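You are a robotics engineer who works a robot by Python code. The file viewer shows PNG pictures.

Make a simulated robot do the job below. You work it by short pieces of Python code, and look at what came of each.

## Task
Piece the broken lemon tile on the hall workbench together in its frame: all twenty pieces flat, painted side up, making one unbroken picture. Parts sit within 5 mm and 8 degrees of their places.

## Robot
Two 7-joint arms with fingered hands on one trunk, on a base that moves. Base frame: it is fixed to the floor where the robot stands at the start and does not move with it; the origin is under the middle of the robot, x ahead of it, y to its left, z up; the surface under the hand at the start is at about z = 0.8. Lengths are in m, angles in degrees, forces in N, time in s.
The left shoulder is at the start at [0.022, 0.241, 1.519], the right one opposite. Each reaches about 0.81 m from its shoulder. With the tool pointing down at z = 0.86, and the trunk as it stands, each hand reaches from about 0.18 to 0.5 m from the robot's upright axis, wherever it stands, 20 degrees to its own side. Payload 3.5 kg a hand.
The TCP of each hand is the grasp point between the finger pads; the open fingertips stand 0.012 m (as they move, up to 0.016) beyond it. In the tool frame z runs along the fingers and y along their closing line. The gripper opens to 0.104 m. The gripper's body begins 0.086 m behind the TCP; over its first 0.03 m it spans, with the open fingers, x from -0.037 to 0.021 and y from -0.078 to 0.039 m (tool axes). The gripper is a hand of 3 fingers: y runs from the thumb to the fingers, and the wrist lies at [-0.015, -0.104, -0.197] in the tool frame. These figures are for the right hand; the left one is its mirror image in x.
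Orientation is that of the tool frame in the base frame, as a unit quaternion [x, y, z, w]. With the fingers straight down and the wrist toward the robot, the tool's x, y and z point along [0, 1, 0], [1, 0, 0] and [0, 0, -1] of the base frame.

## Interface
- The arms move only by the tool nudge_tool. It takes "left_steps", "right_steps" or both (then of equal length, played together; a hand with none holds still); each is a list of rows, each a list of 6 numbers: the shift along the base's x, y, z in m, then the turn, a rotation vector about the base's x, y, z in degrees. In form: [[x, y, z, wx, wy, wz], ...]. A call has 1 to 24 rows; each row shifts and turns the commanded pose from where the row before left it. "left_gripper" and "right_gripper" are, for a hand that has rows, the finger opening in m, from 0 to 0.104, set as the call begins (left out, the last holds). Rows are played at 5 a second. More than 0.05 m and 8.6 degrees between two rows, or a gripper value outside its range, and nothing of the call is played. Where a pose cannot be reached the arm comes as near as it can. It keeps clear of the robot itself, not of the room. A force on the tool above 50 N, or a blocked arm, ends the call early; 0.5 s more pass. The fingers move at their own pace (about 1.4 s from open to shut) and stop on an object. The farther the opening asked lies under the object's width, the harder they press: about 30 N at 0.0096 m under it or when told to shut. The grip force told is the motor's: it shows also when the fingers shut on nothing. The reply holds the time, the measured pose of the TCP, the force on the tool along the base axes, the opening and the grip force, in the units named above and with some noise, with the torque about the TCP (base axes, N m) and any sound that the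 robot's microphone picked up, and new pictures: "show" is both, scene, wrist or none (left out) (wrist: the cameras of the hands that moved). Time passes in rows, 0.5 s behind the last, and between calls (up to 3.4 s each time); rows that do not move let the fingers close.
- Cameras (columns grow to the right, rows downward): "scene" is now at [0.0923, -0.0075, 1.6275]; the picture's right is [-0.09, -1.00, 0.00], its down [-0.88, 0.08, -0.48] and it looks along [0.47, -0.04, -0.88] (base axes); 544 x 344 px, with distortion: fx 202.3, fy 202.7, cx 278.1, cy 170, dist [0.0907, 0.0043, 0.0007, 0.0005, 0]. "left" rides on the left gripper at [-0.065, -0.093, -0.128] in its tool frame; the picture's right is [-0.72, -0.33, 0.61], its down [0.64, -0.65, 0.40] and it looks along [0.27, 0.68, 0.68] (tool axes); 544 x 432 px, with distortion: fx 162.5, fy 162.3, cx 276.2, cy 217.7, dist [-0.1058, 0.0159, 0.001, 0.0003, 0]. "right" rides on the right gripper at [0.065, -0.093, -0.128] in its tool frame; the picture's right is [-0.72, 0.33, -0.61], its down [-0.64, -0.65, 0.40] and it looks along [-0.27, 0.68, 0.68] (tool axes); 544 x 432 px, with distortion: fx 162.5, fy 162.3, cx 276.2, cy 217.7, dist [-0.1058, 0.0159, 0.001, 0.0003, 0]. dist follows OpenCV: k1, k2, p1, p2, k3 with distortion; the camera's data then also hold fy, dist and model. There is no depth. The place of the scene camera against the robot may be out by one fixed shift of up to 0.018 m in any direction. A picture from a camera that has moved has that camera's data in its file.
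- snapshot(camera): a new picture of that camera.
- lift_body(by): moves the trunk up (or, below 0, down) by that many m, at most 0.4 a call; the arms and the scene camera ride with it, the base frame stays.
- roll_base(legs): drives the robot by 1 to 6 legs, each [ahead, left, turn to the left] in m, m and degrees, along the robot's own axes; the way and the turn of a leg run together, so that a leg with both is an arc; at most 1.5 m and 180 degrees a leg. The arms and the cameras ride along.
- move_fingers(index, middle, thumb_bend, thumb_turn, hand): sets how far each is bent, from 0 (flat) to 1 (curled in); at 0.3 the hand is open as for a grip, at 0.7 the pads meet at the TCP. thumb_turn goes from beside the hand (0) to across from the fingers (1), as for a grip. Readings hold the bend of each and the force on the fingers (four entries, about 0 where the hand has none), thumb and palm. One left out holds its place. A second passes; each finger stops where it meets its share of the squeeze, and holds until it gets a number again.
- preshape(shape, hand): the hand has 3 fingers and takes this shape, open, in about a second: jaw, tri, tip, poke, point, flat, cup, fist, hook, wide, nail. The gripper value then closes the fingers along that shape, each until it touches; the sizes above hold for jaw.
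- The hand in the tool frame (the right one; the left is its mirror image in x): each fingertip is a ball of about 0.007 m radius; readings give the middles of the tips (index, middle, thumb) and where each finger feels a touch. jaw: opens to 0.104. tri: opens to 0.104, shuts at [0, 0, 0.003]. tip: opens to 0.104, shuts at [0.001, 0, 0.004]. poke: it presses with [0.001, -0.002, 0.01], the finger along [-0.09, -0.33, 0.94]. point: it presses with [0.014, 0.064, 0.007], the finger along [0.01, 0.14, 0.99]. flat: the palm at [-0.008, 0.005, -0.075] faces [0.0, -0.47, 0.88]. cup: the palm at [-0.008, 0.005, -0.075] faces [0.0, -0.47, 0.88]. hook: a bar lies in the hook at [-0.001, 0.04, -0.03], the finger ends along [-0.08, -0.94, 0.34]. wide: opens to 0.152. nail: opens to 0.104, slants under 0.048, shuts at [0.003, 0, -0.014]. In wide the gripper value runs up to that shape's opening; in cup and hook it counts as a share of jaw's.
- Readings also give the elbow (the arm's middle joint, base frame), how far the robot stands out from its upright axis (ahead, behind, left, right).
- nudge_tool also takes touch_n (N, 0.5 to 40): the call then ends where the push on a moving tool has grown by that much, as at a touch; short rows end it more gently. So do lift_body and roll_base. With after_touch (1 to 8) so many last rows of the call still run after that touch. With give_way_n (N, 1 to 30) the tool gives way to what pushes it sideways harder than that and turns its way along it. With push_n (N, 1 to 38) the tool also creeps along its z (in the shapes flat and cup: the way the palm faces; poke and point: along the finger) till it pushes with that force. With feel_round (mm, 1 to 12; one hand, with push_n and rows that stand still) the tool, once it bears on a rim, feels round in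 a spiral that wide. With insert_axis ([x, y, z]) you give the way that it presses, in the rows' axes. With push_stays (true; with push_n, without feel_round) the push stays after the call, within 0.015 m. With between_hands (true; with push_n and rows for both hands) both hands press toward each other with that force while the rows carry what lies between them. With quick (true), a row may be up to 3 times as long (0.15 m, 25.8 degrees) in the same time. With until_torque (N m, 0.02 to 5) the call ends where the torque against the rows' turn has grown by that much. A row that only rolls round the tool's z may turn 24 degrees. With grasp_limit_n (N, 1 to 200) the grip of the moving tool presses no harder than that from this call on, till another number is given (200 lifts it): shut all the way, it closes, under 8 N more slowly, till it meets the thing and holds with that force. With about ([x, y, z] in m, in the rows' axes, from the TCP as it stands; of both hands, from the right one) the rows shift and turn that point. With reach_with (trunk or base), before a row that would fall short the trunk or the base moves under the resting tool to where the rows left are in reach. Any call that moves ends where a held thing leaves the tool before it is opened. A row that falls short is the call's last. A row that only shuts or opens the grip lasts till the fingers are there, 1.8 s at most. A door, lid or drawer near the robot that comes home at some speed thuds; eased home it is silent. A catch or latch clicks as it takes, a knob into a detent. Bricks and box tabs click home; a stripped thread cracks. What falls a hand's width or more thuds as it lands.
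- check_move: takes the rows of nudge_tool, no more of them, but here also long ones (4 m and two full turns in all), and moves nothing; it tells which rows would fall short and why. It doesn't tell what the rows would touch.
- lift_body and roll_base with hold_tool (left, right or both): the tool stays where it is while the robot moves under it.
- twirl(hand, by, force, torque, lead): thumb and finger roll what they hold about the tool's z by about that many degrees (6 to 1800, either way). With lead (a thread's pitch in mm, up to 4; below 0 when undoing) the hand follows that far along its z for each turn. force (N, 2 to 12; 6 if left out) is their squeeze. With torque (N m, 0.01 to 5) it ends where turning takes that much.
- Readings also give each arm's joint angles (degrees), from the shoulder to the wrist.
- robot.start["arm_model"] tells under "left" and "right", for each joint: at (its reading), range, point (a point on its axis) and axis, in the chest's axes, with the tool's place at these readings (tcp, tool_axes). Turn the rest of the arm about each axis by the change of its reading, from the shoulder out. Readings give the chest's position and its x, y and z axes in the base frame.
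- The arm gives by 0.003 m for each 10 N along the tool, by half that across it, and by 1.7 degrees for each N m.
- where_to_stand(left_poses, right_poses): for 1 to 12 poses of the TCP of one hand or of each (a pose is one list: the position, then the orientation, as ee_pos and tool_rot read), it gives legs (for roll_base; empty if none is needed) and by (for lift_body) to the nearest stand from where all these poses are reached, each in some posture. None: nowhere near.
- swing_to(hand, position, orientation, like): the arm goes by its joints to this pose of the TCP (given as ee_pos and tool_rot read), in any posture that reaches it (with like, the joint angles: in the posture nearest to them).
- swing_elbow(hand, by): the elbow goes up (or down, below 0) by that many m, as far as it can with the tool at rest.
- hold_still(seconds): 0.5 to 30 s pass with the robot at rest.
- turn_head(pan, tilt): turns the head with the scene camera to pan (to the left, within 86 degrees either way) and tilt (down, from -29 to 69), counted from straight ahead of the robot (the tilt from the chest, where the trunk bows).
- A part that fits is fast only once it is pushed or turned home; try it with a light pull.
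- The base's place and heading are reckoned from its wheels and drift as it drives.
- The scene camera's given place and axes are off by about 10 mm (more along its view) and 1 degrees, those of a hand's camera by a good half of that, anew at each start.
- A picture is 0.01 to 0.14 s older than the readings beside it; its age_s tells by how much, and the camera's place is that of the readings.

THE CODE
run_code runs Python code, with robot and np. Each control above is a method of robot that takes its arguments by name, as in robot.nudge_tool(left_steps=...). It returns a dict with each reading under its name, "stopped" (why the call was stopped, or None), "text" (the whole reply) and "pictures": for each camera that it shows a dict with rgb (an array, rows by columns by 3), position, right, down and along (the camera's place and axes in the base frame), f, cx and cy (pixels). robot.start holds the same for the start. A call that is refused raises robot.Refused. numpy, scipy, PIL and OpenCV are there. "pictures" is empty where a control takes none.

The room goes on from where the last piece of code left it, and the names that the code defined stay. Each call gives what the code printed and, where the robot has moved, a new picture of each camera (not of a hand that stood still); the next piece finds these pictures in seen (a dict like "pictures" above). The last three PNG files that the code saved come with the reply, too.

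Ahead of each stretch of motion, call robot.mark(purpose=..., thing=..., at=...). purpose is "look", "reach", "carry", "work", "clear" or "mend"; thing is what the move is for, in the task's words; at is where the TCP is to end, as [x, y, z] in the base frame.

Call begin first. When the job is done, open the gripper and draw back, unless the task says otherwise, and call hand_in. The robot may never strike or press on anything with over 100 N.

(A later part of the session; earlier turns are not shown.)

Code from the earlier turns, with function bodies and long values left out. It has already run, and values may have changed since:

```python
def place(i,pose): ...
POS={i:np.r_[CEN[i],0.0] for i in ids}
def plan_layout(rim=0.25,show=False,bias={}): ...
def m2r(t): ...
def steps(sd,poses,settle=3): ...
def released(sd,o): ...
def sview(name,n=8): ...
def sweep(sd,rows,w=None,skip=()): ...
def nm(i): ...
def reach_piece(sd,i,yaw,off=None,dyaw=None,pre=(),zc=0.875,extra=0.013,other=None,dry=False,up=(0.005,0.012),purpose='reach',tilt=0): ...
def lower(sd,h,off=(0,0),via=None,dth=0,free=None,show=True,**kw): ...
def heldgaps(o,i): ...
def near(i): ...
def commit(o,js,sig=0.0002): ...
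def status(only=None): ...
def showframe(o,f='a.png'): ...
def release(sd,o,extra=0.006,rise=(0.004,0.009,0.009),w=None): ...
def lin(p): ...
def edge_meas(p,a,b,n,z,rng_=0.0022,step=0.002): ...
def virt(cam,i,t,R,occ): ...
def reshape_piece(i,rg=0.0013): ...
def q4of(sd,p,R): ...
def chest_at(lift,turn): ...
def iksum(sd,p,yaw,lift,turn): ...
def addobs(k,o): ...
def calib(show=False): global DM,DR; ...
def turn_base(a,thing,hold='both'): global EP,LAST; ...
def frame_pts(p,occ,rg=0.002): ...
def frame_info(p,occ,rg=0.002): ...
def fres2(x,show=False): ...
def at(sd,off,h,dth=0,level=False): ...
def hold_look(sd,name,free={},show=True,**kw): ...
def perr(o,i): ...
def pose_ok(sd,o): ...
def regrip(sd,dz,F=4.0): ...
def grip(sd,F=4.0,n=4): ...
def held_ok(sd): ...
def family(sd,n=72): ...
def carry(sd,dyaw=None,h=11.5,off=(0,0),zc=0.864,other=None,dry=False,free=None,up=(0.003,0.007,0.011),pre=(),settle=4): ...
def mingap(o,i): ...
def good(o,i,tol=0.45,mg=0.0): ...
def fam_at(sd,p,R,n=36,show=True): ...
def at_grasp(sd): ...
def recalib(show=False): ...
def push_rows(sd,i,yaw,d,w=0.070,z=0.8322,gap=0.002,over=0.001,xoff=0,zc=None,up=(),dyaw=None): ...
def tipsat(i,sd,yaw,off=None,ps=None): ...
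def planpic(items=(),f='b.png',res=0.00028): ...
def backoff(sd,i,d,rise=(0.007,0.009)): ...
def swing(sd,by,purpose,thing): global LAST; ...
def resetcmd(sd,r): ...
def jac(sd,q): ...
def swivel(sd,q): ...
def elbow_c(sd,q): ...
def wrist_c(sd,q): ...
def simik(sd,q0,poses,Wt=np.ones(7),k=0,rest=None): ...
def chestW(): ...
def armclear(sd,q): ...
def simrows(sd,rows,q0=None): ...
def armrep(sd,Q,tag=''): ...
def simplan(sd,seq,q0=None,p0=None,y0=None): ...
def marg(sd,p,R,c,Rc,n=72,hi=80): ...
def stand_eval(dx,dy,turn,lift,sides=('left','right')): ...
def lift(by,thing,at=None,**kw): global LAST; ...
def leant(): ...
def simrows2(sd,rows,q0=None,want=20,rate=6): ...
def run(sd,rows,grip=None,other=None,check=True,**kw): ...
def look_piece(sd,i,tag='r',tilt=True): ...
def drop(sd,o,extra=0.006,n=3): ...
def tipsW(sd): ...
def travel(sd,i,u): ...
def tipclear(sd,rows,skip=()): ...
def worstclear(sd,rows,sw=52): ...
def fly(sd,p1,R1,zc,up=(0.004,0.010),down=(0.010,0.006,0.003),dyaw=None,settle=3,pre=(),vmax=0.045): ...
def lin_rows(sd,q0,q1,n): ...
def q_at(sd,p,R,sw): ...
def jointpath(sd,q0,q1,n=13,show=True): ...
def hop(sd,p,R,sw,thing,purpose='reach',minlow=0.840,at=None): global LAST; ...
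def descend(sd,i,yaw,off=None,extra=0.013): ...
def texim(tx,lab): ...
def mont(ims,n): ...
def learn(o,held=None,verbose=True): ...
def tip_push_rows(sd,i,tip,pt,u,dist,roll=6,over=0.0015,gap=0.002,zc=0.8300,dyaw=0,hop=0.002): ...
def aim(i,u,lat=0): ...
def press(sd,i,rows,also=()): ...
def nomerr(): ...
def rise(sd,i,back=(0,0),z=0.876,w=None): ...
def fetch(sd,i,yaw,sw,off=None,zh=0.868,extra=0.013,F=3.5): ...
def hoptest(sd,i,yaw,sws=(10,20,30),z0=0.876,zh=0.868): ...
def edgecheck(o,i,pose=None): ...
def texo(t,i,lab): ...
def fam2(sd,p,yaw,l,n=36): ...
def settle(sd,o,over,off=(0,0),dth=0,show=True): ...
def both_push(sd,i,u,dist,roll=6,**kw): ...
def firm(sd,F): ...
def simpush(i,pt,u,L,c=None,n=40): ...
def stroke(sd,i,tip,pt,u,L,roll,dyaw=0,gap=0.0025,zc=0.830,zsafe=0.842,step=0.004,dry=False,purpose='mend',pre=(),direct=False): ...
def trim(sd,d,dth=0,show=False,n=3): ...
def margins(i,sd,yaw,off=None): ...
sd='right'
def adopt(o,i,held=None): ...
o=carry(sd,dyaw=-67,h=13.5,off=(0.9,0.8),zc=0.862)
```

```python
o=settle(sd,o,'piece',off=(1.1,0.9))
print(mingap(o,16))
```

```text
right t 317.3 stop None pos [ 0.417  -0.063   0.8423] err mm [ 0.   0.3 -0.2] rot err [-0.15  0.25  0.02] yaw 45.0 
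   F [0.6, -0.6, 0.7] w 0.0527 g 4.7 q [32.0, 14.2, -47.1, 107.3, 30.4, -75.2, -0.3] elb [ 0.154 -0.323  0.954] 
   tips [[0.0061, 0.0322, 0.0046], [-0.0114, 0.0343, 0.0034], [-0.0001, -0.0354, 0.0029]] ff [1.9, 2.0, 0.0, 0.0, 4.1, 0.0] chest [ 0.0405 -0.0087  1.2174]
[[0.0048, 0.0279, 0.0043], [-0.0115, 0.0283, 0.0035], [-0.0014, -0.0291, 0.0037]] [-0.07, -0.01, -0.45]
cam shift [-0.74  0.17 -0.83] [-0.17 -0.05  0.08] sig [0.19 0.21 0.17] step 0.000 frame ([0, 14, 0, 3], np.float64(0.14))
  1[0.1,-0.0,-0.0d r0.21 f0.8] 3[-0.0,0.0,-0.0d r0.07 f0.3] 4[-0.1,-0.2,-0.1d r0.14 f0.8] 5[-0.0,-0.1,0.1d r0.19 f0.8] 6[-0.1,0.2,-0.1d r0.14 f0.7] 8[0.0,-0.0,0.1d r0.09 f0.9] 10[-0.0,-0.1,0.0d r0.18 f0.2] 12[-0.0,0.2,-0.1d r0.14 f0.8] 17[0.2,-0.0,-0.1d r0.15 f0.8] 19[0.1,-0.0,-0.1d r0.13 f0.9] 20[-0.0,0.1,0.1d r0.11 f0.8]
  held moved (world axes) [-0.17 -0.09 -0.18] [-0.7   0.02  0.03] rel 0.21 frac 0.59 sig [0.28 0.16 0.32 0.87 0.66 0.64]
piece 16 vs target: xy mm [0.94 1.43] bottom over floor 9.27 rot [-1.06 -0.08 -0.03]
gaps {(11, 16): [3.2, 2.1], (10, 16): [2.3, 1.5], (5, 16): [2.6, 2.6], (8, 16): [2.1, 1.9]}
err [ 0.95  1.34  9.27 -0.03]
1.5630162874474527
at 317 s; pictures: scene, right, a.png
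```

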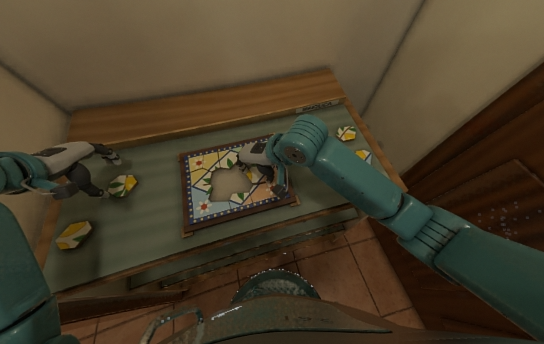

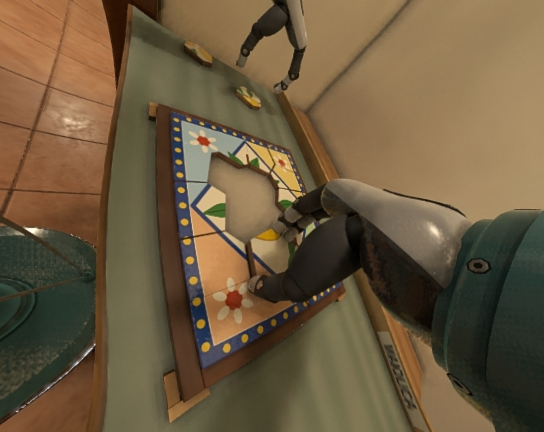

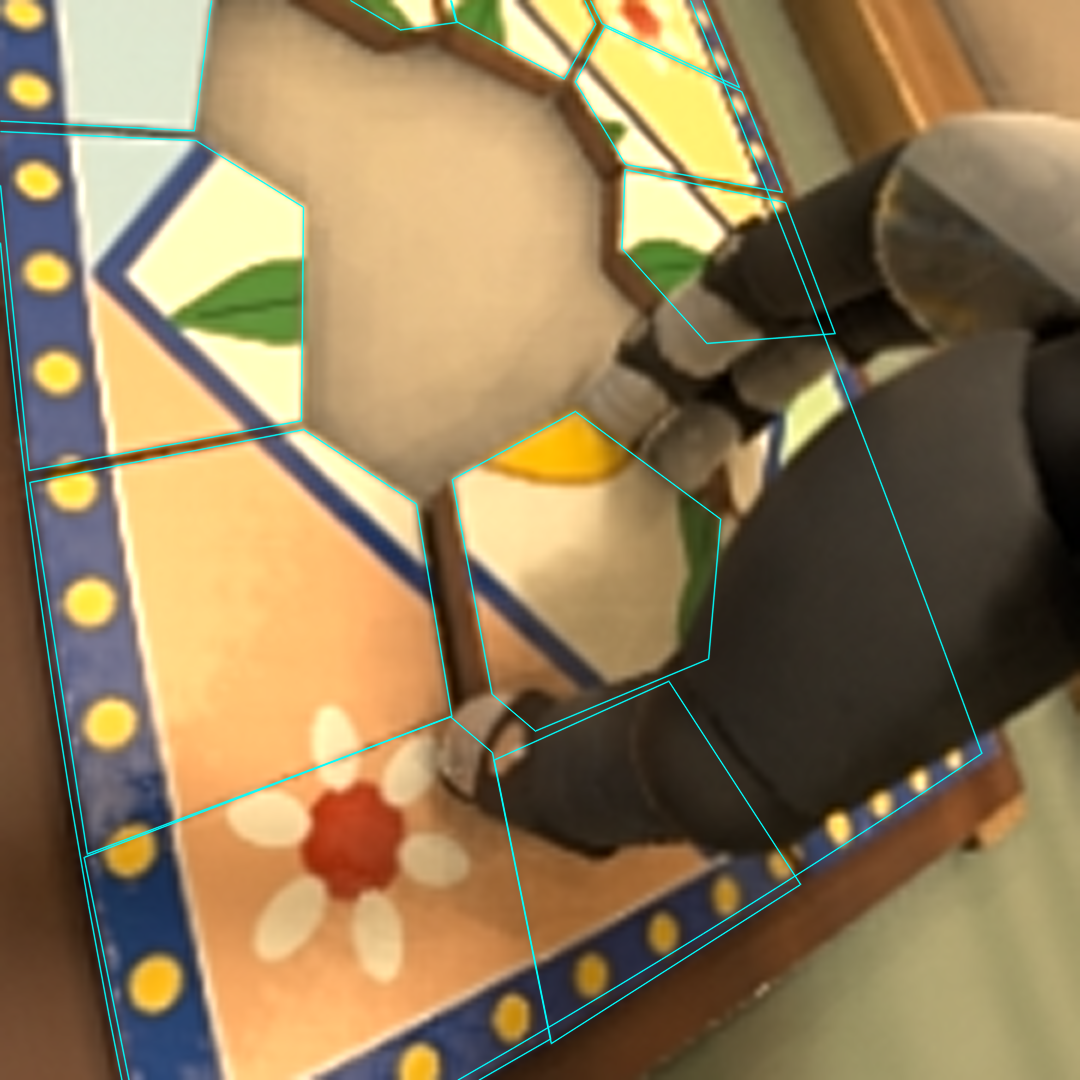

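```python
o=drop(sd,o)
u=np.array((-0.72,-0.69));u/=np.linalg.norm(u)
rows=both_push(sd,16,u,0.003,roll=6);tipclear(sd,rows)
```

```text
right t 318.7 stop None pos [ 0.417  -0.0629  0.8426] err mm [0.  0.4 0.1] rot err [0.   0.04 0.13] yaw 45.1 
   F [-1.2, 0.1, 0.3] w 0.0646 g 0.1 q [32.0, 14.1, -47.1, 107.3, 30.4, -75.2, -0.3] elb [ 0.154 -0.323  0.954] 
   tips [[0.006, 0.0382, 0.0034], [-0.0106, 0.0374, 0.0039], [0.0, -0.0391, 0.0037]] ff [0.1, 0.1, 0.0, 0.0, 0.0, 0.1] chest [ 0.0405 -0.0087  1.2174]
None
16 [ 0.4177 -0.0632  0.8289] [  0.94  -0.26 -66.81] sig [0.74 0.31 1.02 1.67 1.03 0.97]
cam shift [-0.65  0.12 -0.62] [-0.15 -0.02  0.09] sig [0.23 0.24 0.17] step 0.001 frame ([0, 12, 0, 2], np.float64(0.19))
  1[0.1,-0.0,0.0d r0.20 f0.8] 3[-0.0,-0.0,-0.1d r0.06 f0.3] 4[-0.1,-0.1,-0.2d r0.15 f0.8] 5[-0.0,-0.2,0.1d r0.17 f0.8] 6[-0.1,0.2,-0.1d r0.13 f0.7] 8[0.0,-0.1,0.2d r0.09 f0.9] 10[-0.0,-0.2,-0.0d r0.21 f0.1] 12[-0.0,0.2,-0.1d r0.15 f0.8] 16[-0.6,0.4,-0.5d r0.19 f0.8] 17[0.2,-0.0,-0.1d r0.15 f0.8] 19[0.1,-0.1,-0.1d r0.12 f0.9] 20[-0.1,0.1,0.2d r0.10 f0.8]
shift [-0.59  0.4  -0.49]
gaps {(11, 16): [4.1, 2.8], (10, 16): [3.2, 2.1], (5, 16): [2.5, 2.5], (8, 16): [1.5, 1.0]}
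travel [0.0049 0.003 ]
0 [0.8329 0.8324 0.8391] ['16:3.5', '16:1.5', '5:3.0']
1 [0.8302 0.8298 0.8376] ['16:2.9', '16:1.0', '5:1.5']
3 [0.8302 0.8298 0.8376] ['16:-0.3', '16:-2.3', '5:1.5']
4 [0.8302 0.8298 0.8376] ['16:-3.5', '16:-5.5', '5:1.5']
0 [0.8329 0.8324 0.8391] ['16:3.5', '16:1.5', '5:3.0']
1 [0.8302 0.8298 0.8376] ['16:2.9', '16:1.0', '5:1.5']
3 [0.8302 0.8298 0.8376] ['16:-0.3', '16:-2.3', '5:1.5']
4 [0.8302 0.8298 0.8376] ['16:-3.5', '16:-5.5', '5:1.5']
at 319 s; pictures: scene, right, a.png
```

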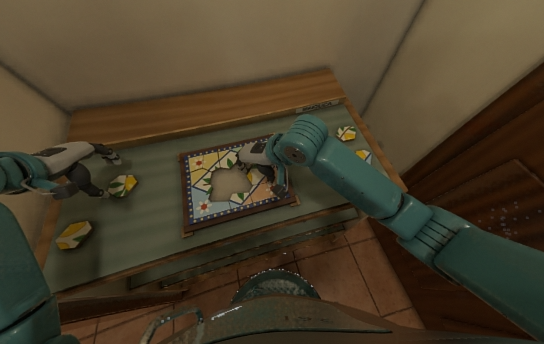

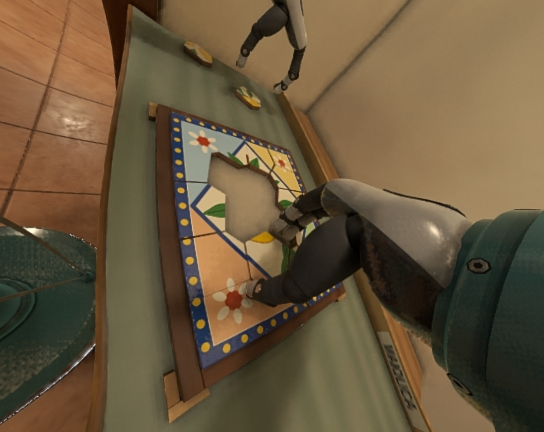

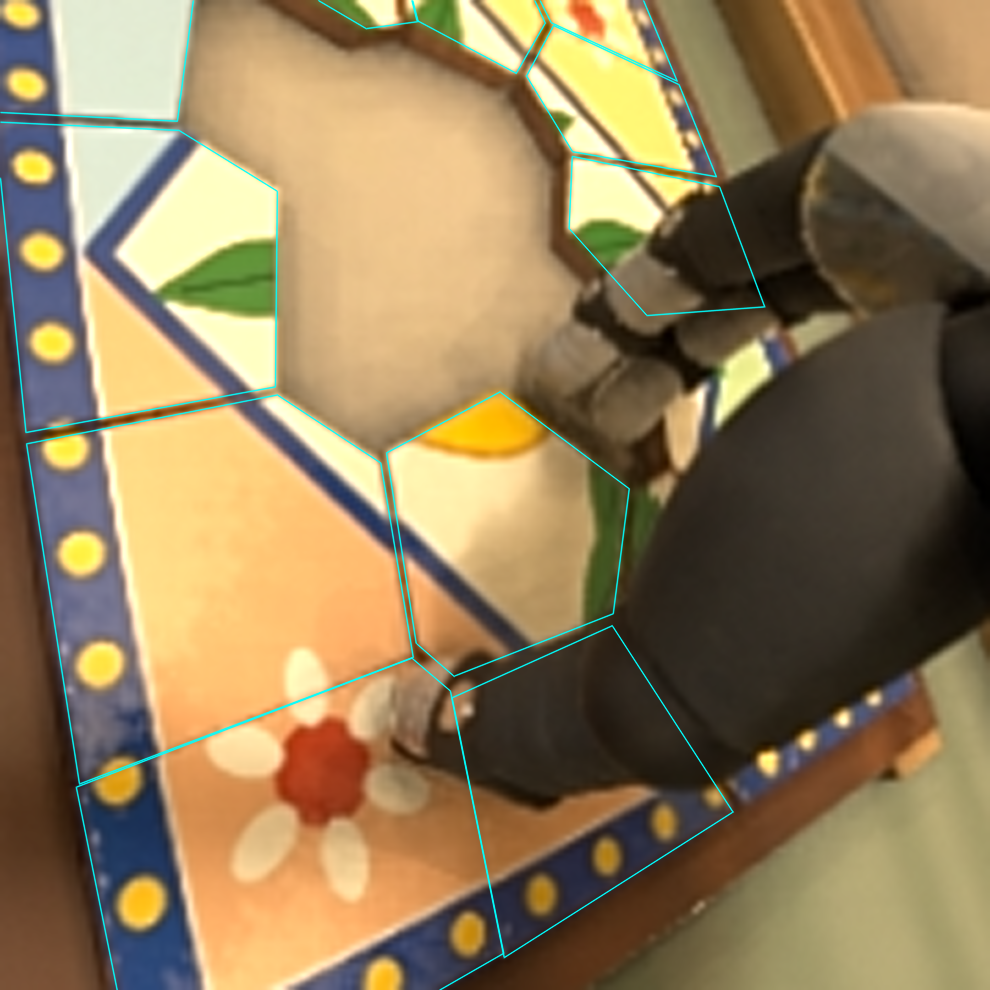

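```python
u=np.array((-0.5,-0.866))
rows=both_push(sd,16,u,0.0029,roll=6,dyaw=6,over=0.0013)
o=press(sd,16,rows,also=[8,10,11])
print(margins(15,'right',-6))
hoptest(sd,15,-6,sws=(20,28,40),z0=0.876,zh=0.87)
```

```text
travel [0.005 0.003]
0 [0.8329 0.8324 0.8391] ['16:2.7', '16:2.3', '5:3.0']
1 [0.8302 0.8298 0.8376] ['16:2.1', '16:1.8', '5:1.5']
3 [0.8302 0.8298 0.8376] ['16:-1.0', '16:-1.2', '5:1.5']
4 [0.8302 0.8298 0.8376] ['16:-3.9', '16:-4.3', '5:1.5']
right t 320.2 stop None pos [ 0.4154 -0.0704  0.8378] err mm [-0.6  2.5 -0.8] rot err [-0.01 -0.14  0.06] yaw 51.1 
   F [0.8, 1.2, 0.4] w 0.0649 g 0.0 q [36.8, 13.8, -48.5, 102.9, 36.5, -79.8, -5.8] elb [ 0.172 -0.323  0.966] 
   tips [[0.0062, 0.0394, 0.0038], [-0.0104, 0.0397, 0.0039], [0.0004, -0.0405, 0.0031]] ff [0.6, 0.5, 0.1, 0.0, 0.0, 0.0] chest [ 0.0405 -0.0086  1.2174]
[[0.0066, 0.0338, 0.0053], [-0.0112, 0.0315, 0.0055], None] [0.19, 0.84, 0.21]
16 [ 0.4162 -0.0656  0.829 ] [  0.01  -0.63 -66.57] sig [0.68 0.33 0.98 1.78 1.12 0.94]
cam shift [-0.54  0.05 -0.2 ] [-0.13 -0.03  0.07] sig [0.25 0.24 0.19] step 0.000 frame ([0, 10, 0, 1], np.float64(0.08))
  1[0.1,-0.1,0.1d r0.21 f0.8] 3[-0.0,-0.0,-0.1d r0.05 f0.2] 4[-0.1,-0.1,-0.0d r0.13 f0.8] 5[-0.1,-0.1,-0.3d r0.25 f0.8] 6[-0.1,0.2,-0.0d r0.15 f0.7] 8[0.0,-0.0,-0.2d r0.10 f0.9] 12[-0.1,0.2,0.0d r0.15 f0.8] 16[-1.3,-2.5,0.6d r0.19 f0.8] 17[0.2,-0.0,-0.1d r0.15 f0.8] 19[0.1,-0.1,-0.0d r0.13 f0.9] 20[-0.1,0.1,0.1d r0.10 f0.8]
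shift [-1.29 -2.45  0.59]
gaps {(11, 16): [3.9, 2.8], (10, 16): [0.6, -0.1], (5, 16): [0.0, 0.1], (8, 16): [0.2, 0.2]}
gaps {(2, 11): [-0.2, -0.1], (11, 13): [0.3, 0.1], (11, 14): [-0.4, 0.4], (11, 16): [3.9, 2.8], (10, 11): [3.8, 3.3], (10, 16): [0.6, -0.1], (5, 10): [-0.0, 0.1], (5, 8): [0.3, 0.1], (8, 19): [1.7, 1.7], (8, 16): [0.2, 0.2], (11, 'R'): [-0.2, -0.0], (10, 'R'): [-0.4, -0.7], (8, 'N'): [-0.1, -0.3]}
piece 15 r yaw -6 off -1.0 w 49 angs [1, 1, -2] dy -0.2 to nearest corner [9.3, 15.1, 17.7]
  arm: wall 245 mm, bench 82 mm, joint margin 29 (j6), |j6|min 82, end elbow [ 0.131 -0.362  0.957] sw 20
   sw 20 [ 28.  18.  -7. 101.  18. -82.   6.] low 0.858 high 0.881 xmax 0.496
  arm: wall 221 mm, bench 83 mm, joint margin 29 (j6), |j6|min 79, end elbow [ 0.128 -0.386  0.967] sw 27
   sw 28 [ 29.  24. -12. 101.  22. -79.  12.] low 0.857 high 0.876 xmax 0.492
  arm: wall 183 mm, bench 84 mm, joint margin 29 (j6), |j6|min 75, end elbow [ 0.125 -0.424  0.991] sw 40
   sw 40 [ 32.  33. -22. 101.  27. -75.  21.] low 0.847 high 0.876 xmax 0.491
at 320 s; pictures: scene, right, a.png
```

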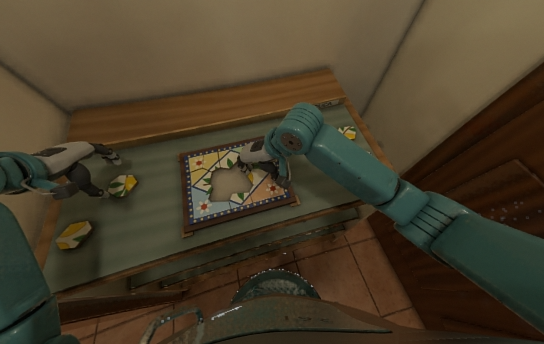

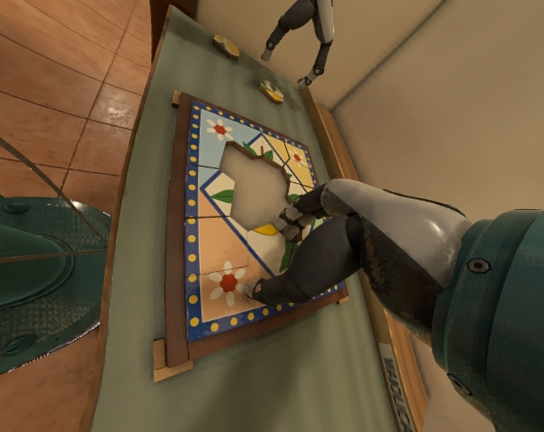

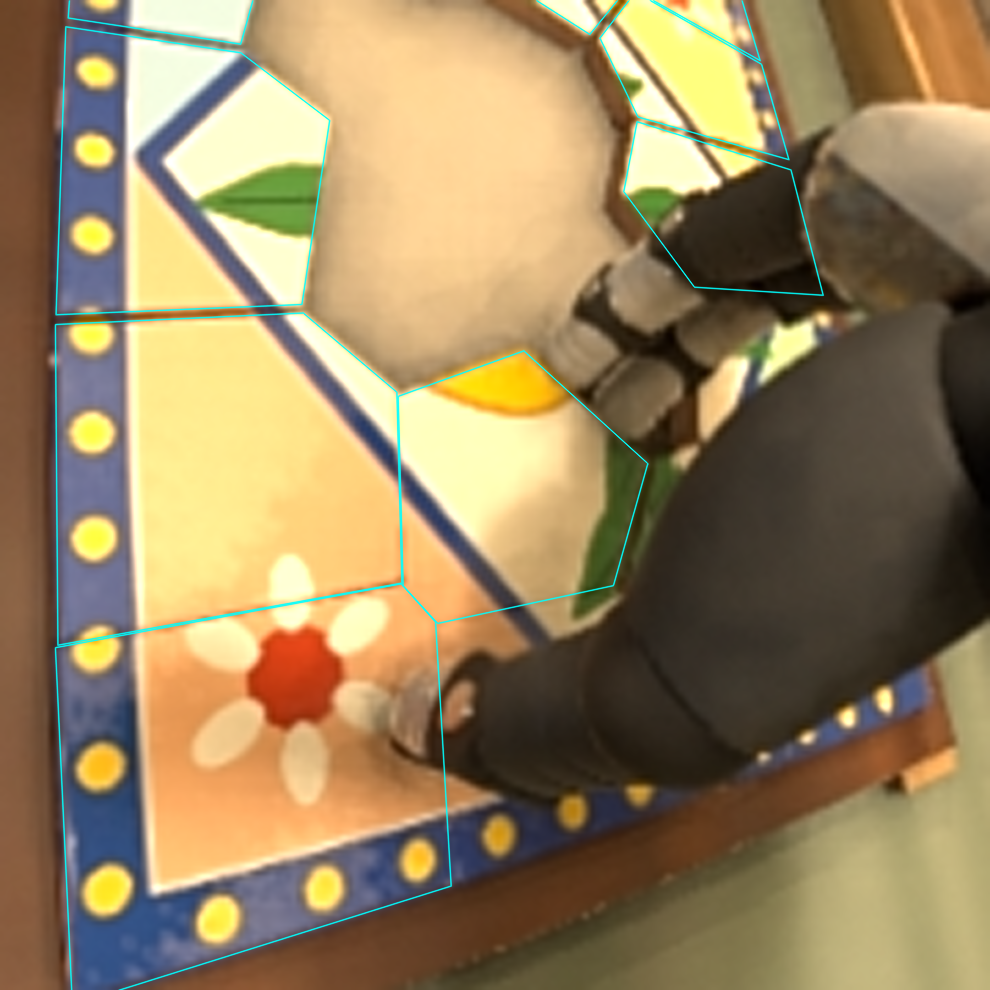

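```python
o=rise(sd,16,(0.0015,0.0025),z=0.876)
plan_layout(rim=0.1,show=True)
o=fetch(sd,15,-6,26,zh=0.87,extra=0.013,F=4.5)
```

```text
right t 321.4 stop None pos [ 0.416  -0.0709  0.8775] err mm [-1.5 -0.5  0.4] rot err [-0.01 -0.14  0.06] yaw 51.1 
   F [-0.5, 0.1, 0.2] w 0.0649 g 0.0 q [40.0, 12.9, -47.2, 106.7, 38.3, -85.9, -3.0] elb [ 0.191 -0.328  0.977] 
   tips [[0.0062, 0.0394, 0.0038], [-0.0104, 0.0397, 0.0039], [0.0004, -0.0405, 0.0031]] ff [0.1, 0.0, 0.0, 0.1, 0.0, 0.1] chest [ 0.0405 -0.0087  1.2174]
cam shift [-1.3   0.   -0.41] [-0.15 -0.08  0.08] sig [0.28 0.28 0.21] step 0.001 frame ([0, 10, 0, 8], np.float64(0.22))
  1[0.2,-0.1,0.0d r0.19 f0.8] 2[-0.1,0.1,-0.2d r0.21 f0.1] 3[-0.1,0.0,-0.1d r0.04 f0.2] 4[-0.1,-0.2,-0.1d r0.13 f0.8] 5[0.2,-0.1,-0.0d r0.23 f0.9] 6[-0.1,0.2,-0.0d r0.14 f0.7] 8[-0.0,-0.0,0.3d r0.13 f0.9] 10[0.1,0.1,0.1d r0.25 f0.2] 11[-0.3,-0.1,0.4d r0.07 f0.2] 12[-0.0,0.2,-0.1d r0.15 f0.8] 16[0.1,-0.1,-0.0d r0.14 f0.9] 17[0.3,-0.1,-0.1d r0.17 f0.8] 19[0.1,-0.2,-0.1d r0.13 f0.9] 20[-0.1,0.1,0.2d r0.09 f0.8]
gaps {(11, 16): [3.6, 2.4], (10, 16): [0.5, -0.3], (5, 16): [-0.0, 0.1], (8, 16): [0.4, 0.2]}
planned gaps min 0.41 mean 1.10 max 2.41
{(3, 7): [0.7, 1.1], (3, 15): [0.4, 1.0], (2, 15): [1.2, 1.8], (11, 15): [0.6, 1.1], (8, 9): [0.8, 0.5], (17, 18): [1.6, 1.4], (12, 18): [0.9, 0.8], (6, 18): [1.3, 0.9], (6, 7): [1.0, 2.4], (4, 7): [0.6, 1.0], (18, 19): [0.8, 1.2], (7, 20): [1.8, 2.0], (7, 18): [0.8, 1.3], (7, 9): [0.6, 1.3], (7, 15): [1.5, 1.3], (9, 19): [0.7, 1.0], (9, 18): [1.0, 1.0], (9, 15): [0.9, 0.5], (9, 16): [1.3, 1.5], (15, 16): [1.0, 1.4]}
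  arm: wall 229 mm, bench 83 mm, joint margin 29 (j6), |j6|min 80, end elbow [ 0.129 -0.378  0.963] sw 25
lowest tip 0.8579
right t 323.0 stop None pos [ 0.4951 -0.3625  0.8707] err mm [-0.1  0.3  0.3] rot err [ 0.45 -0.04  0.11] yaw -5.6 
   F [0.6, 0.5, 0.5] w 0.0649 g 0.1 q [28.2, 22.5, -10.4, 100.6, 21.2, -79.8, 10.1] elb [ 0.131 -0.381  0.962] 
   tips [[0.0062, 0.0394, 0.0038], [-0.0104, 0.0397, 0.0039], [0.0004, -0.0405, 0.0031]] ff [0.1, 0.0, 0.0, 0.0, 0.0, 0.0] chest [ 0.0416 -0.0078  1.2179]
cam shift [ 0.17  0.19 -0.11] [ 0.11 -0.04  0.  ] sig [0.33 0.33 0.23] step 0.001 frame ([7, 0, 0, 0], np.float64(0.14))
  14[0.1,-0.0,-0.1d r0.07 f0.7] 15[0.1,-0.0,-0.0d r0.12 f0.8] 18[-0.0,0.0,0.0d r0.12 f0.8]
sharper templates [18]
clear mm {15: (5.1, 2)} rows 8
  arm: wall 230 mm, bench 83 mm, joint margin 37 (j6), |j6|min 72, end elbow [ 0.117 -0.371  0.956] sw 26
  arm: wall 230 mm, bench 83 mm, joint margin 37 (j6), |j6|min 72, end elbow [ 0.117 -0.371  0.956] sw 26
right t 324.8 stop None pos [ 0.4941 -0.3618  0.8263] err mm [-0.8  0.7  0.7] rot err [0.2  0.25 0.13] yaw -5.7 
   F [0.4, 0.5, 0.5] w 0.0649 g 0.0 q [25.2, 21.5, -11.6, 95.7, 19.0, -72.2, 9.3] elb [ 0.116 -0.372  0.954] 
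   tips [[0.0062, 0.0394, 0.0038], [-0.0104, 0.0397, 0.0039], [0.0004, -0.0405, 0.0031]] ff [0.0, 0.0, 0.1, 0.0, 0.1, 0.1] chest [ 0.0416 -0.0079  1.2179]
cam shift [-0.75  0.77 -0.24] [-0.02  0.02  0.07] sig [0.36 0.26 0.27] step 0.001 frame ([3, 0, 0, 0], np.float64(0.14))
  15[0.2,0.1,0.0d r0.14 f0.7] 18[-0.0,-0.0,-0.1d r0.08 f0.9]
sharper templates [18]
tool error mm [-0.49  0.87  0.61] [-0.26  0.17  0.14] None
right t 326.5 stop None pos [ 0.4955 -0.3618  0.8241] err mm [ 0.5  0.7 -0.6] rot err [0.2  0.25 0.13] yaw -5.7 
   F [0.8, -0.6, 1.1] w 0.0443 g 4.8 q [25.1, 21.4, -11.6, 95.6, 19.0, -72.0, 9.3] elb [ 0.114 -0.37   0.958] 
   tips [[0.006, 0.0273, 0.0042], [-0.0104, 0.0275, 0.004], [-0.0002, -0.0336, 0.0028]] ff [2.5, 1.8, 0.0, 0.0, 4.2, 0.1] chest [ 0.0415 -0.0078  1.2179]
[[0.0064, 0.0223, 0.0037], [-0.0106, 0.0235, 0.0044], [0.0002, -0.0269, 0.0027]]
cam shift [-0.38  0.8  -0.07] [-0.02  0.06  0.04] sig [0.34 0.23 0.24] step 0.001 frame ([3, 0, 0, 0], np.float64(0.13))
  15[-2.9,0.8,-1.0d r0.15 f0.5] 18[0.0,-0.0,0.0d r0.06 f0.9]
in hand [-1.44 -1.39  1.7 ] tool [ 0.4908 -0.3617  0.8232]
True
edges out of outline, mm ['9:0.14(3)', '7:-0.04(13) turn 0.9', '3:-0.12(10) turn 1.0']
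at 327 s; pictures: scene, right, a.png
```

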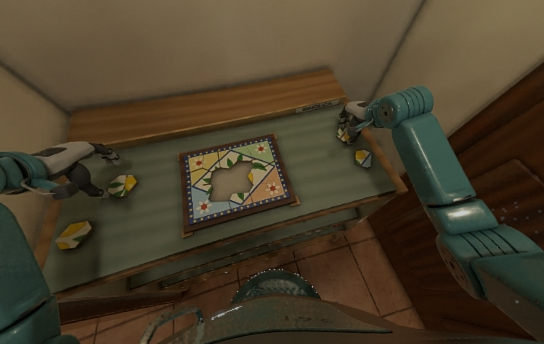

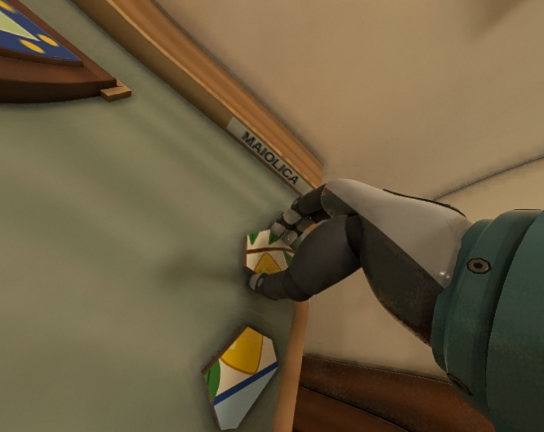

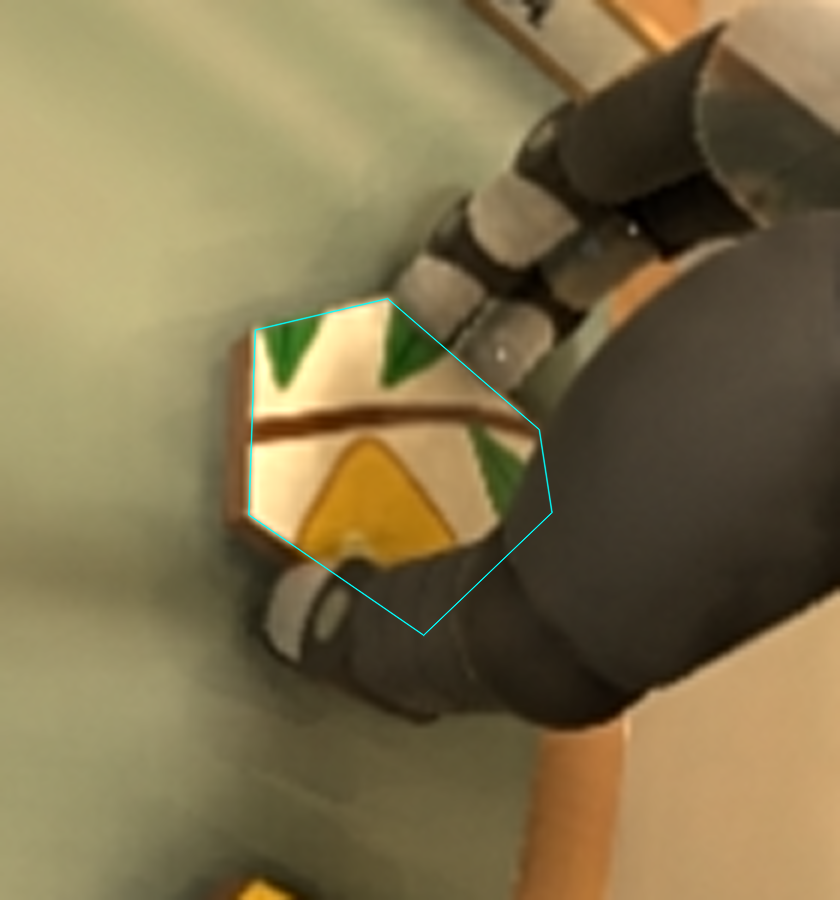

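```python
o=carry(sd,dyaw=-9,h=13.5,off=(-1.6,0.9),zc=0.862)
```

```text
clear mm {2: (3.5, 18), 3: (3.5, 18), 11: (3.5, 18), 16: (3.5, 18)} rows 23
  arm: wall 232 mm, bench 73 mm, joint margin 9 (j2), |j6|min 73, end elbow [ 0.142 -0.175  0.948] sw 8
  arm: wall 232 mm, bench 73 mm, joint margin 17 (j6), |j6|min 73, end elbow [ 0.196 -0.234  0.969] sw 34
right t 331.2 stop None pos [ 0.4549 -0.0261  0.8472] err mm [0.2 0.2 1.1] rot err [-0.08 -0.15  0.28] yaw -14.3 
   F [0.6, -0.1, -1.0] w 0.0443 g 4.3 q [42.6, -1.4, -65.3, 93.5, -3.5, -97.0, 68.3] elb [ 0.211 -0.246  0.977] 
   tips [[0.006, 0.0273, 0.0042], [-0.0104, 0.0275, 0.004], [0.0002, -0.0328, 0.0025]] ff [2.6, 2.1, 0.0, 0.1, 4.6, 0.0] chest [ 0.0415 -0.0078  1.2181]
[[0.0069, 0.0233, 0.0044], [-0.011, 0.0223, 0.0039], [0.0014, -0.0267, 0.0029]]
cam shift [-0.93 -0.55 -0.67] [-0.11  0.02  0.18] sig [0.16 0.16 0.11] step 0.005 frame ([19, 3, 11, 16], np.float64(0.12))
  1[0.7,-0.2,0.1d r0.12 f0.8] 2[-0.0,0.1,0.1d r0.21 f0.3] 3[0.1,0.1,0.2d r0.09 f0.8] 4[0.1,-0.4,-0.2d r0.06 f0.8] 5[-0.1,0.1,0.1d r0.14 f0.9] 6[-0.0,0.1,-0.1d r0.19 f0.7] 8[0.0,0.0,-0.1d r0.10 f0.9] 10[-0.0,0.0,0.0d r0.13 f0.3] 12[-0.1,0.1,0.1d r0.13 f0.5] 16[0.0,0.1,0.1d r0.10 f0.2] 17[0.0,-0.1,-0.1d r0.34 f0.8] 19[0.1,-0.2,-0.1d r0.26 f0.9] 20[0.1,0.1,0.2d r0.05 f0.9]
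  held moved (world axes) [ 0.07  0.32 -0.18] [ 1.35 -0.07 -0.89] rel 0.18 frac 0.52 sig [0.19 0.2  0.3  0.42 0.63 0.21]
piece 15 vs target: xy mm [ 0.18 -0.42] bottom over floor 14.35 rot [ 0.89 -0.41 -0.75]
gaps {(3, 15): [0.6, 0.7], (2, 15): [1.2, 1.2], (11, 15): [0.4, 0.6], (15, 16): [0.6, 1.5]}
err [ 0.22 -0.35 14.35 -0.76]
at 331 s; pictures: scene, right, a.png
```

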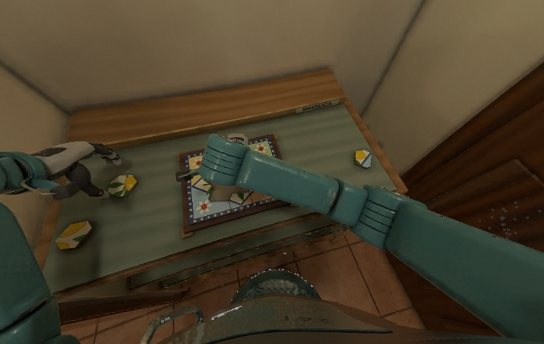

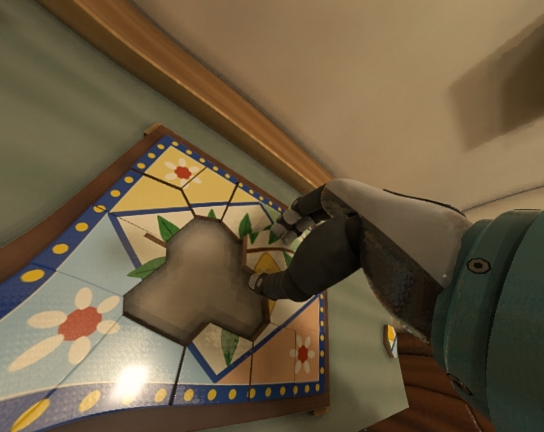

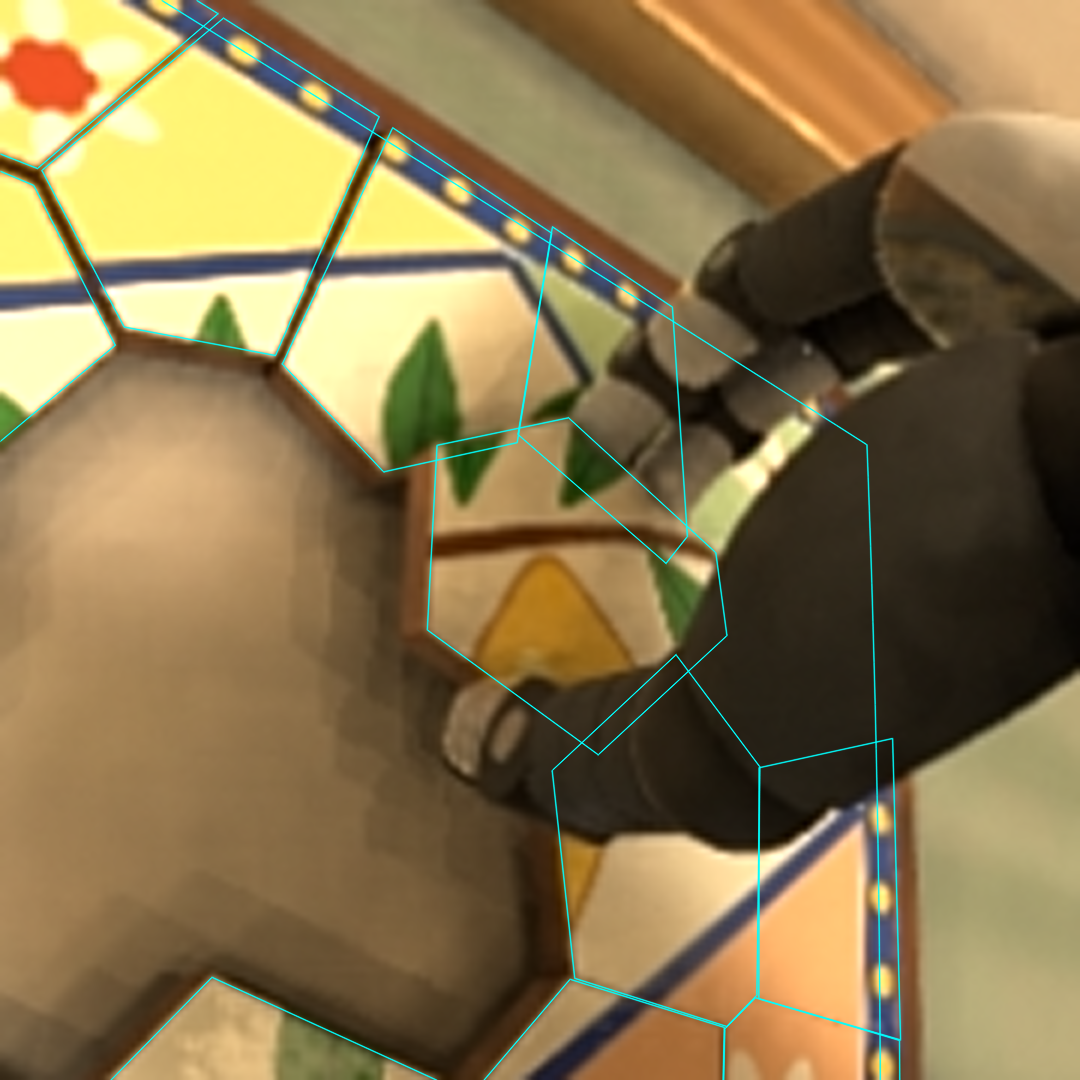

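```python
o=settle(sd,o,'piece',off=(-1.4,0.9))
print(mingap(o,15));edgecheck(o,15)
```

```text
right t 332.5 stop None pos [ 0.4532 -0.0242  0.8421] err mm [0.1 0.8 0.2] rot err [-0.04  0.01  0.1 ] yaw -13.8 
   F [0.9, 0.5, 0.9] w 0.045 g 4.5 q [42.9, -1.1, -66.4, 93.3, -3.0, -96.4, 69.1] elb [ 0.208 -0.249  0.981] 
   tips [[0.006, 0.0273, 0.0042], [-0.0104, 0.0275, 0.004], [0.0003, -0.0335, 0.0027]] ff [2.1, 2.1, 0.1, 0.0, 4.3, 0.1] chest [ 0.0416 -0.0079  1.2179]
[[0.0059, 0.0232, 0.0045], [-0.0108, 0.0219, 0.0047], [-0.0001, -0.0268, 0.0023]] [-0.1, 0.17, -0.34]
cam shift [-1.05  0.24 -0.35] [-0.1   0.02  0.09] sig [0.16 0.16 0.11] step 0.005 frame ([17, 3, 12, 16], np.float64(0.08))
  1[0.7,-0.2,0.1d r0.12 f0.8] 2[-0.1,0.1,0.2d r0.30 f0.2] 3[0.0,0.1,0.3d r0.09 f0.8] 4[0.1,-0.4,-0.2d r0.06 f0.8] 5[-0.1,0.1,0.1d r0.15 f0.9] 6[0.0,0.1,-0.1d r0.21 f0.7] 8[0.0,-0.0,-0.2d r0.10 f0.9] 10[-0.0,0.1,-0.0d r0.12 f0.3] 12[-0.1,0.1,0.1d r0.13 f0.6] 16[0.0,0.1,-0.1d r0.10 f0.2] 17[-0.0,-0.2,-0.2d r0.32 f0.8] 19[0.1,-0.2,-0.1d r0.27 f0.9] 20[0.1,0.1,0.2d r0.05 f0.9]
  held moved (world axes) [-0.15  0.04 -0.01] [ 1.49  0.16 -0.1 ] rel 0.16 frac 0.52 sig [0.19 0.19 0.3  0.39 0.57 0.19]
piece 15 vs target: xy mm [-2.19  1.5 ] bottom over floor 10.04 rot [ 1.08 -0.16  0.55]
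gaps {(3, 15): [1.1, 1.8], (2, 15): [3.5, 4.3], (11, 15): [2.8, 3.4], (15, 16): [1.1, 1.0]}
err [-2.17  1.6  10.04  0.55]
1.0003242136546546
edges out of outline, mm ['7:-0.01(13) turn 0.9', '3:-0.26(7)']
at 333 s; pictures: scene, right, a.png
```

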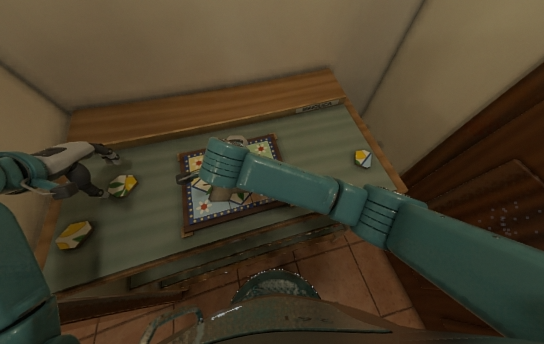

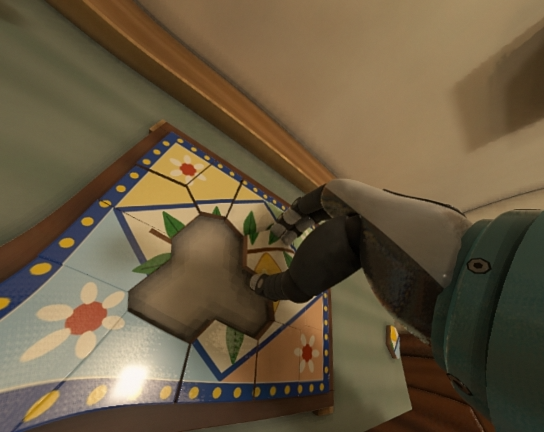

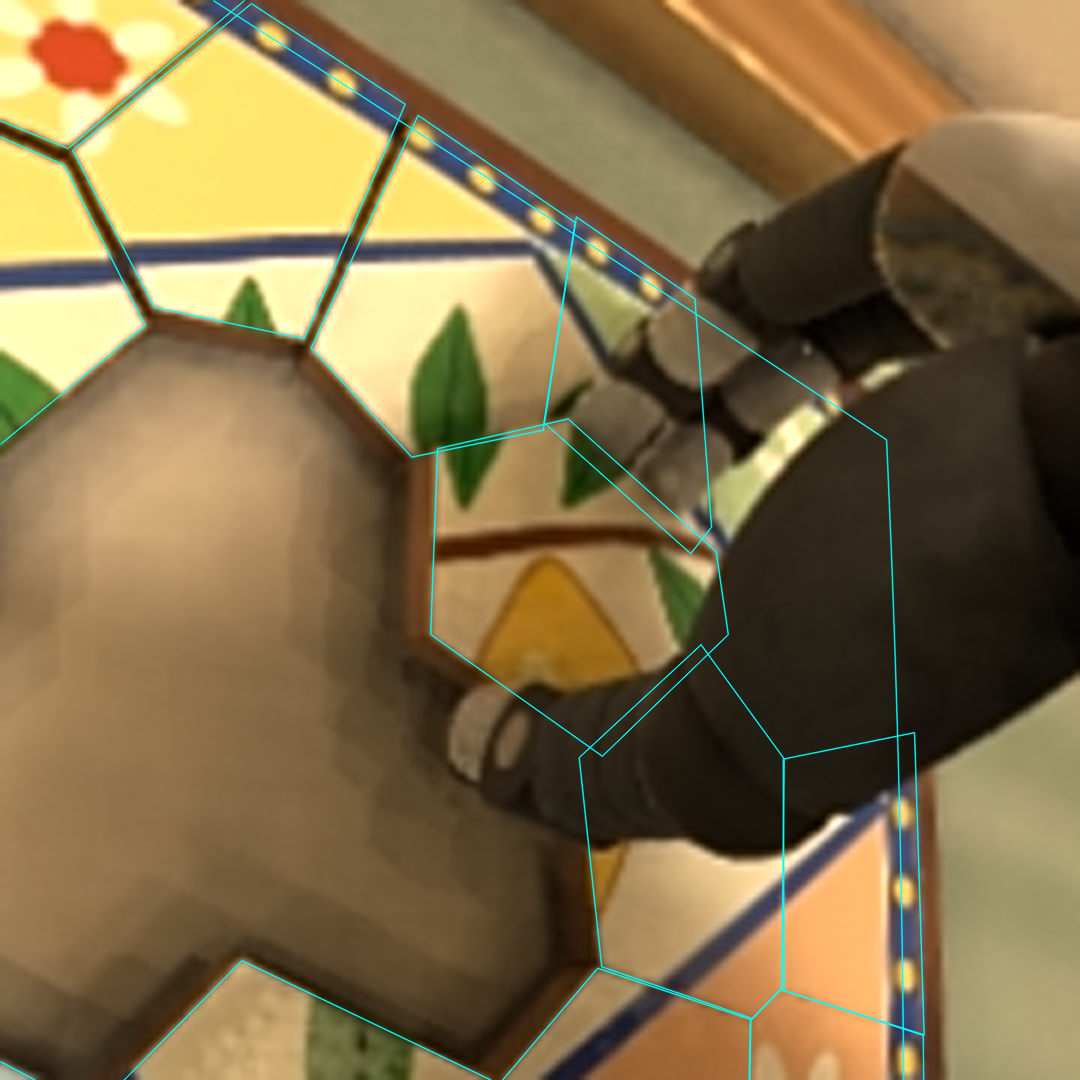

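```python
o=drop(sd,o)
print(np.round(tipsW(sd),4),np.round(place(15,POS[15]),4))
```

```text
right t 334.1 stop None pos [ 0.4533 -0.0242  0.8423] err mm [0.2 0.8 0.4] rot err [-0.08 -0.14  0.1 ] yaw -13.8 
   F [0.2, 0.7, -0.4] w 0.0548 g 0.1 q [42.9, -1.1, -66.4, 93.3, -2.9, -96.4, 69.1] elb [ 0.208 -0.249  0.981] 
   tips [[0.006, 0.0339, 0.0054], [-0.0105, 0.0349, 0.0034], [0.0003, -0.0351, 0.0031]] ff [0.0, 0.1, 0.1, 0.0, 0.0, 0.1] chest [ 0.0416 -0.0079  1.2179]
None
15 [ 0.4481 -0.0257  0.829 ] [ 0.43  0.18 -9.26] sig [0.44 0.46 0.82 0.53 0.58 0.18]
cam shift [-1.07  0.25 -0.26] [-0.12  0.01  0.1 ] sig [0.16 0.16 0.11] step 0.005 frame ([16, 2, 12, 16], np.float64(0.08))
  1[0.7,-0.1,0.1d r0.12 f0.8] 2[-0.1,0.2,0.1d r0.31 f0.2] 3[0.1,0.2,0.4d r0.10 f0.8] 4[0.0,-0.4,-0.2d r0.06 f0.8] 5[-0.1,0.1,0.1d r0.15 f0.9] 6[-0.0,0.1,-0.1d r0.21 f0.7] 8[0.0,0.0,-0.2d r0.09 f0.9] 10[-0.0,0.0,-0.0d r0.13 f0.3] 12[-0.2,0.1,0.1d r0.13 f0.6] 15[-0.4,0.4,-0.1d r0.16 f0.7] 16[0.1,0.1,-0.1d r0.10 f0.2] 17[-0.0,-0.2,-0.2d r0.33 f0.8] 19[0.1,-0.2,-0.1d r0.27 f0.9] 20[0.1,0.2,0.2d r0.05 f0.9]
shift [-0.36  0.37 -0.12]
gaps {(3, 15): [1.4, 2.0], (2, 15): [3.8, 4.7], (11, 15): [3.1, 3.7], (15, 16): [0.9, 0.9]}
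[[ 0.4846 -0.0273  0.8363]
 [ 0.4815 -0.0435  0.8384]
 [ 0.4162 -0.0161  0.8379]] [[ 0.475  -0.0163]
 [ 0.4647 -0.0555]
 [ 0.4494 -0.0604]
 [ 0.4197 -0.0347]
 [ 0.4277  0.    ]
 [ 0.4566  0.007 ]]
at 334 s; pictures: scene, right, a.png
```

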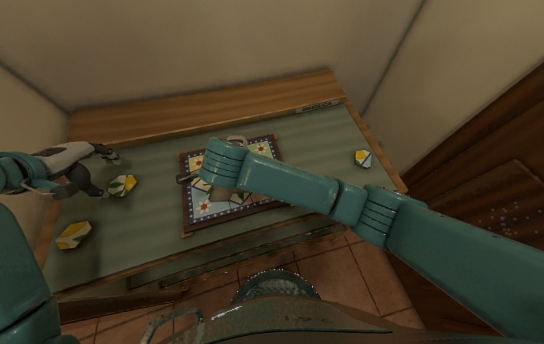

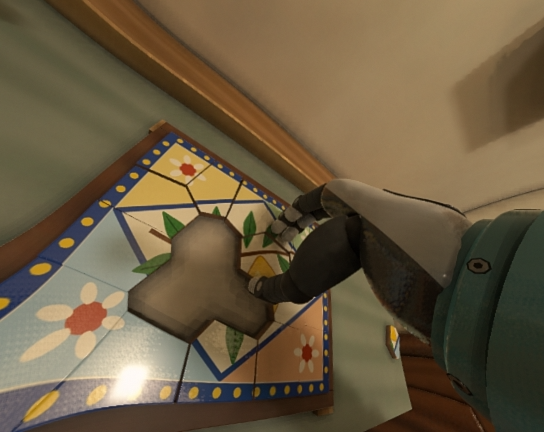

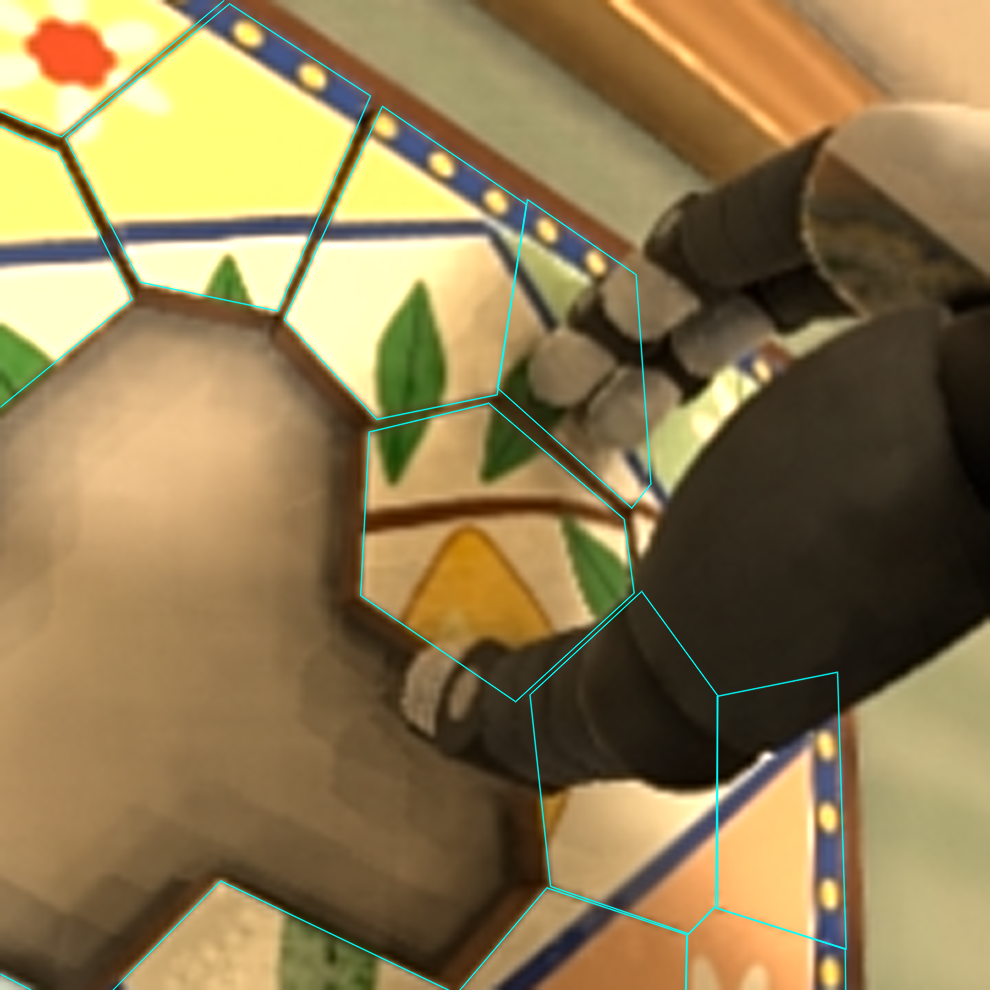

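```python
u=np.array((0.85,-0.52));u/=np.linalg.norm(u)
rows=tip_push_rows(sd,15,2,aim(15,u),u,0.0047,roll=7,hop=0.002);print(aim(15,u));tipclear(sd,rows);print(np.round(rows,4))
```

```text
[ 0.4247 -0.0113]
0 [0.8382 0.8404 0.8326] ['2:2.1', '2:4.3', '15:2.5']
1 [0.8368 0.8391 0.83  ] ['2:0.7', '2:3.0', '15:1.9']
3 [0.8368 0.8391 0.83  ] ['2:0.7', '2:3.0', '15:-2.0']
4 [0.8368 0.8391 0.83  ] ['2:0.7', '2:3.0', '15:-5.7']
[[ 0.0006  0.0095 -0.0016 -1.4377 -5.7734  0.0536]
 [-0.0001  0.     -0.002  -0.2537 -1.0188  0.0095]
 [ 0.      0.      0.      0.      0.      0.    ]
 [ 0.0035 -0.0021  0.      0.      0.      0.    ]
 [ 0.0035 -0.0021  0.      0.      0.      0.    ]
 [ 0.      0.      0.      0.      0.      0.    ]
 [ 0.      0.      0.      0.      0.      0.    ]]
at 334 s; pictures: none, as the robot has not moved
```

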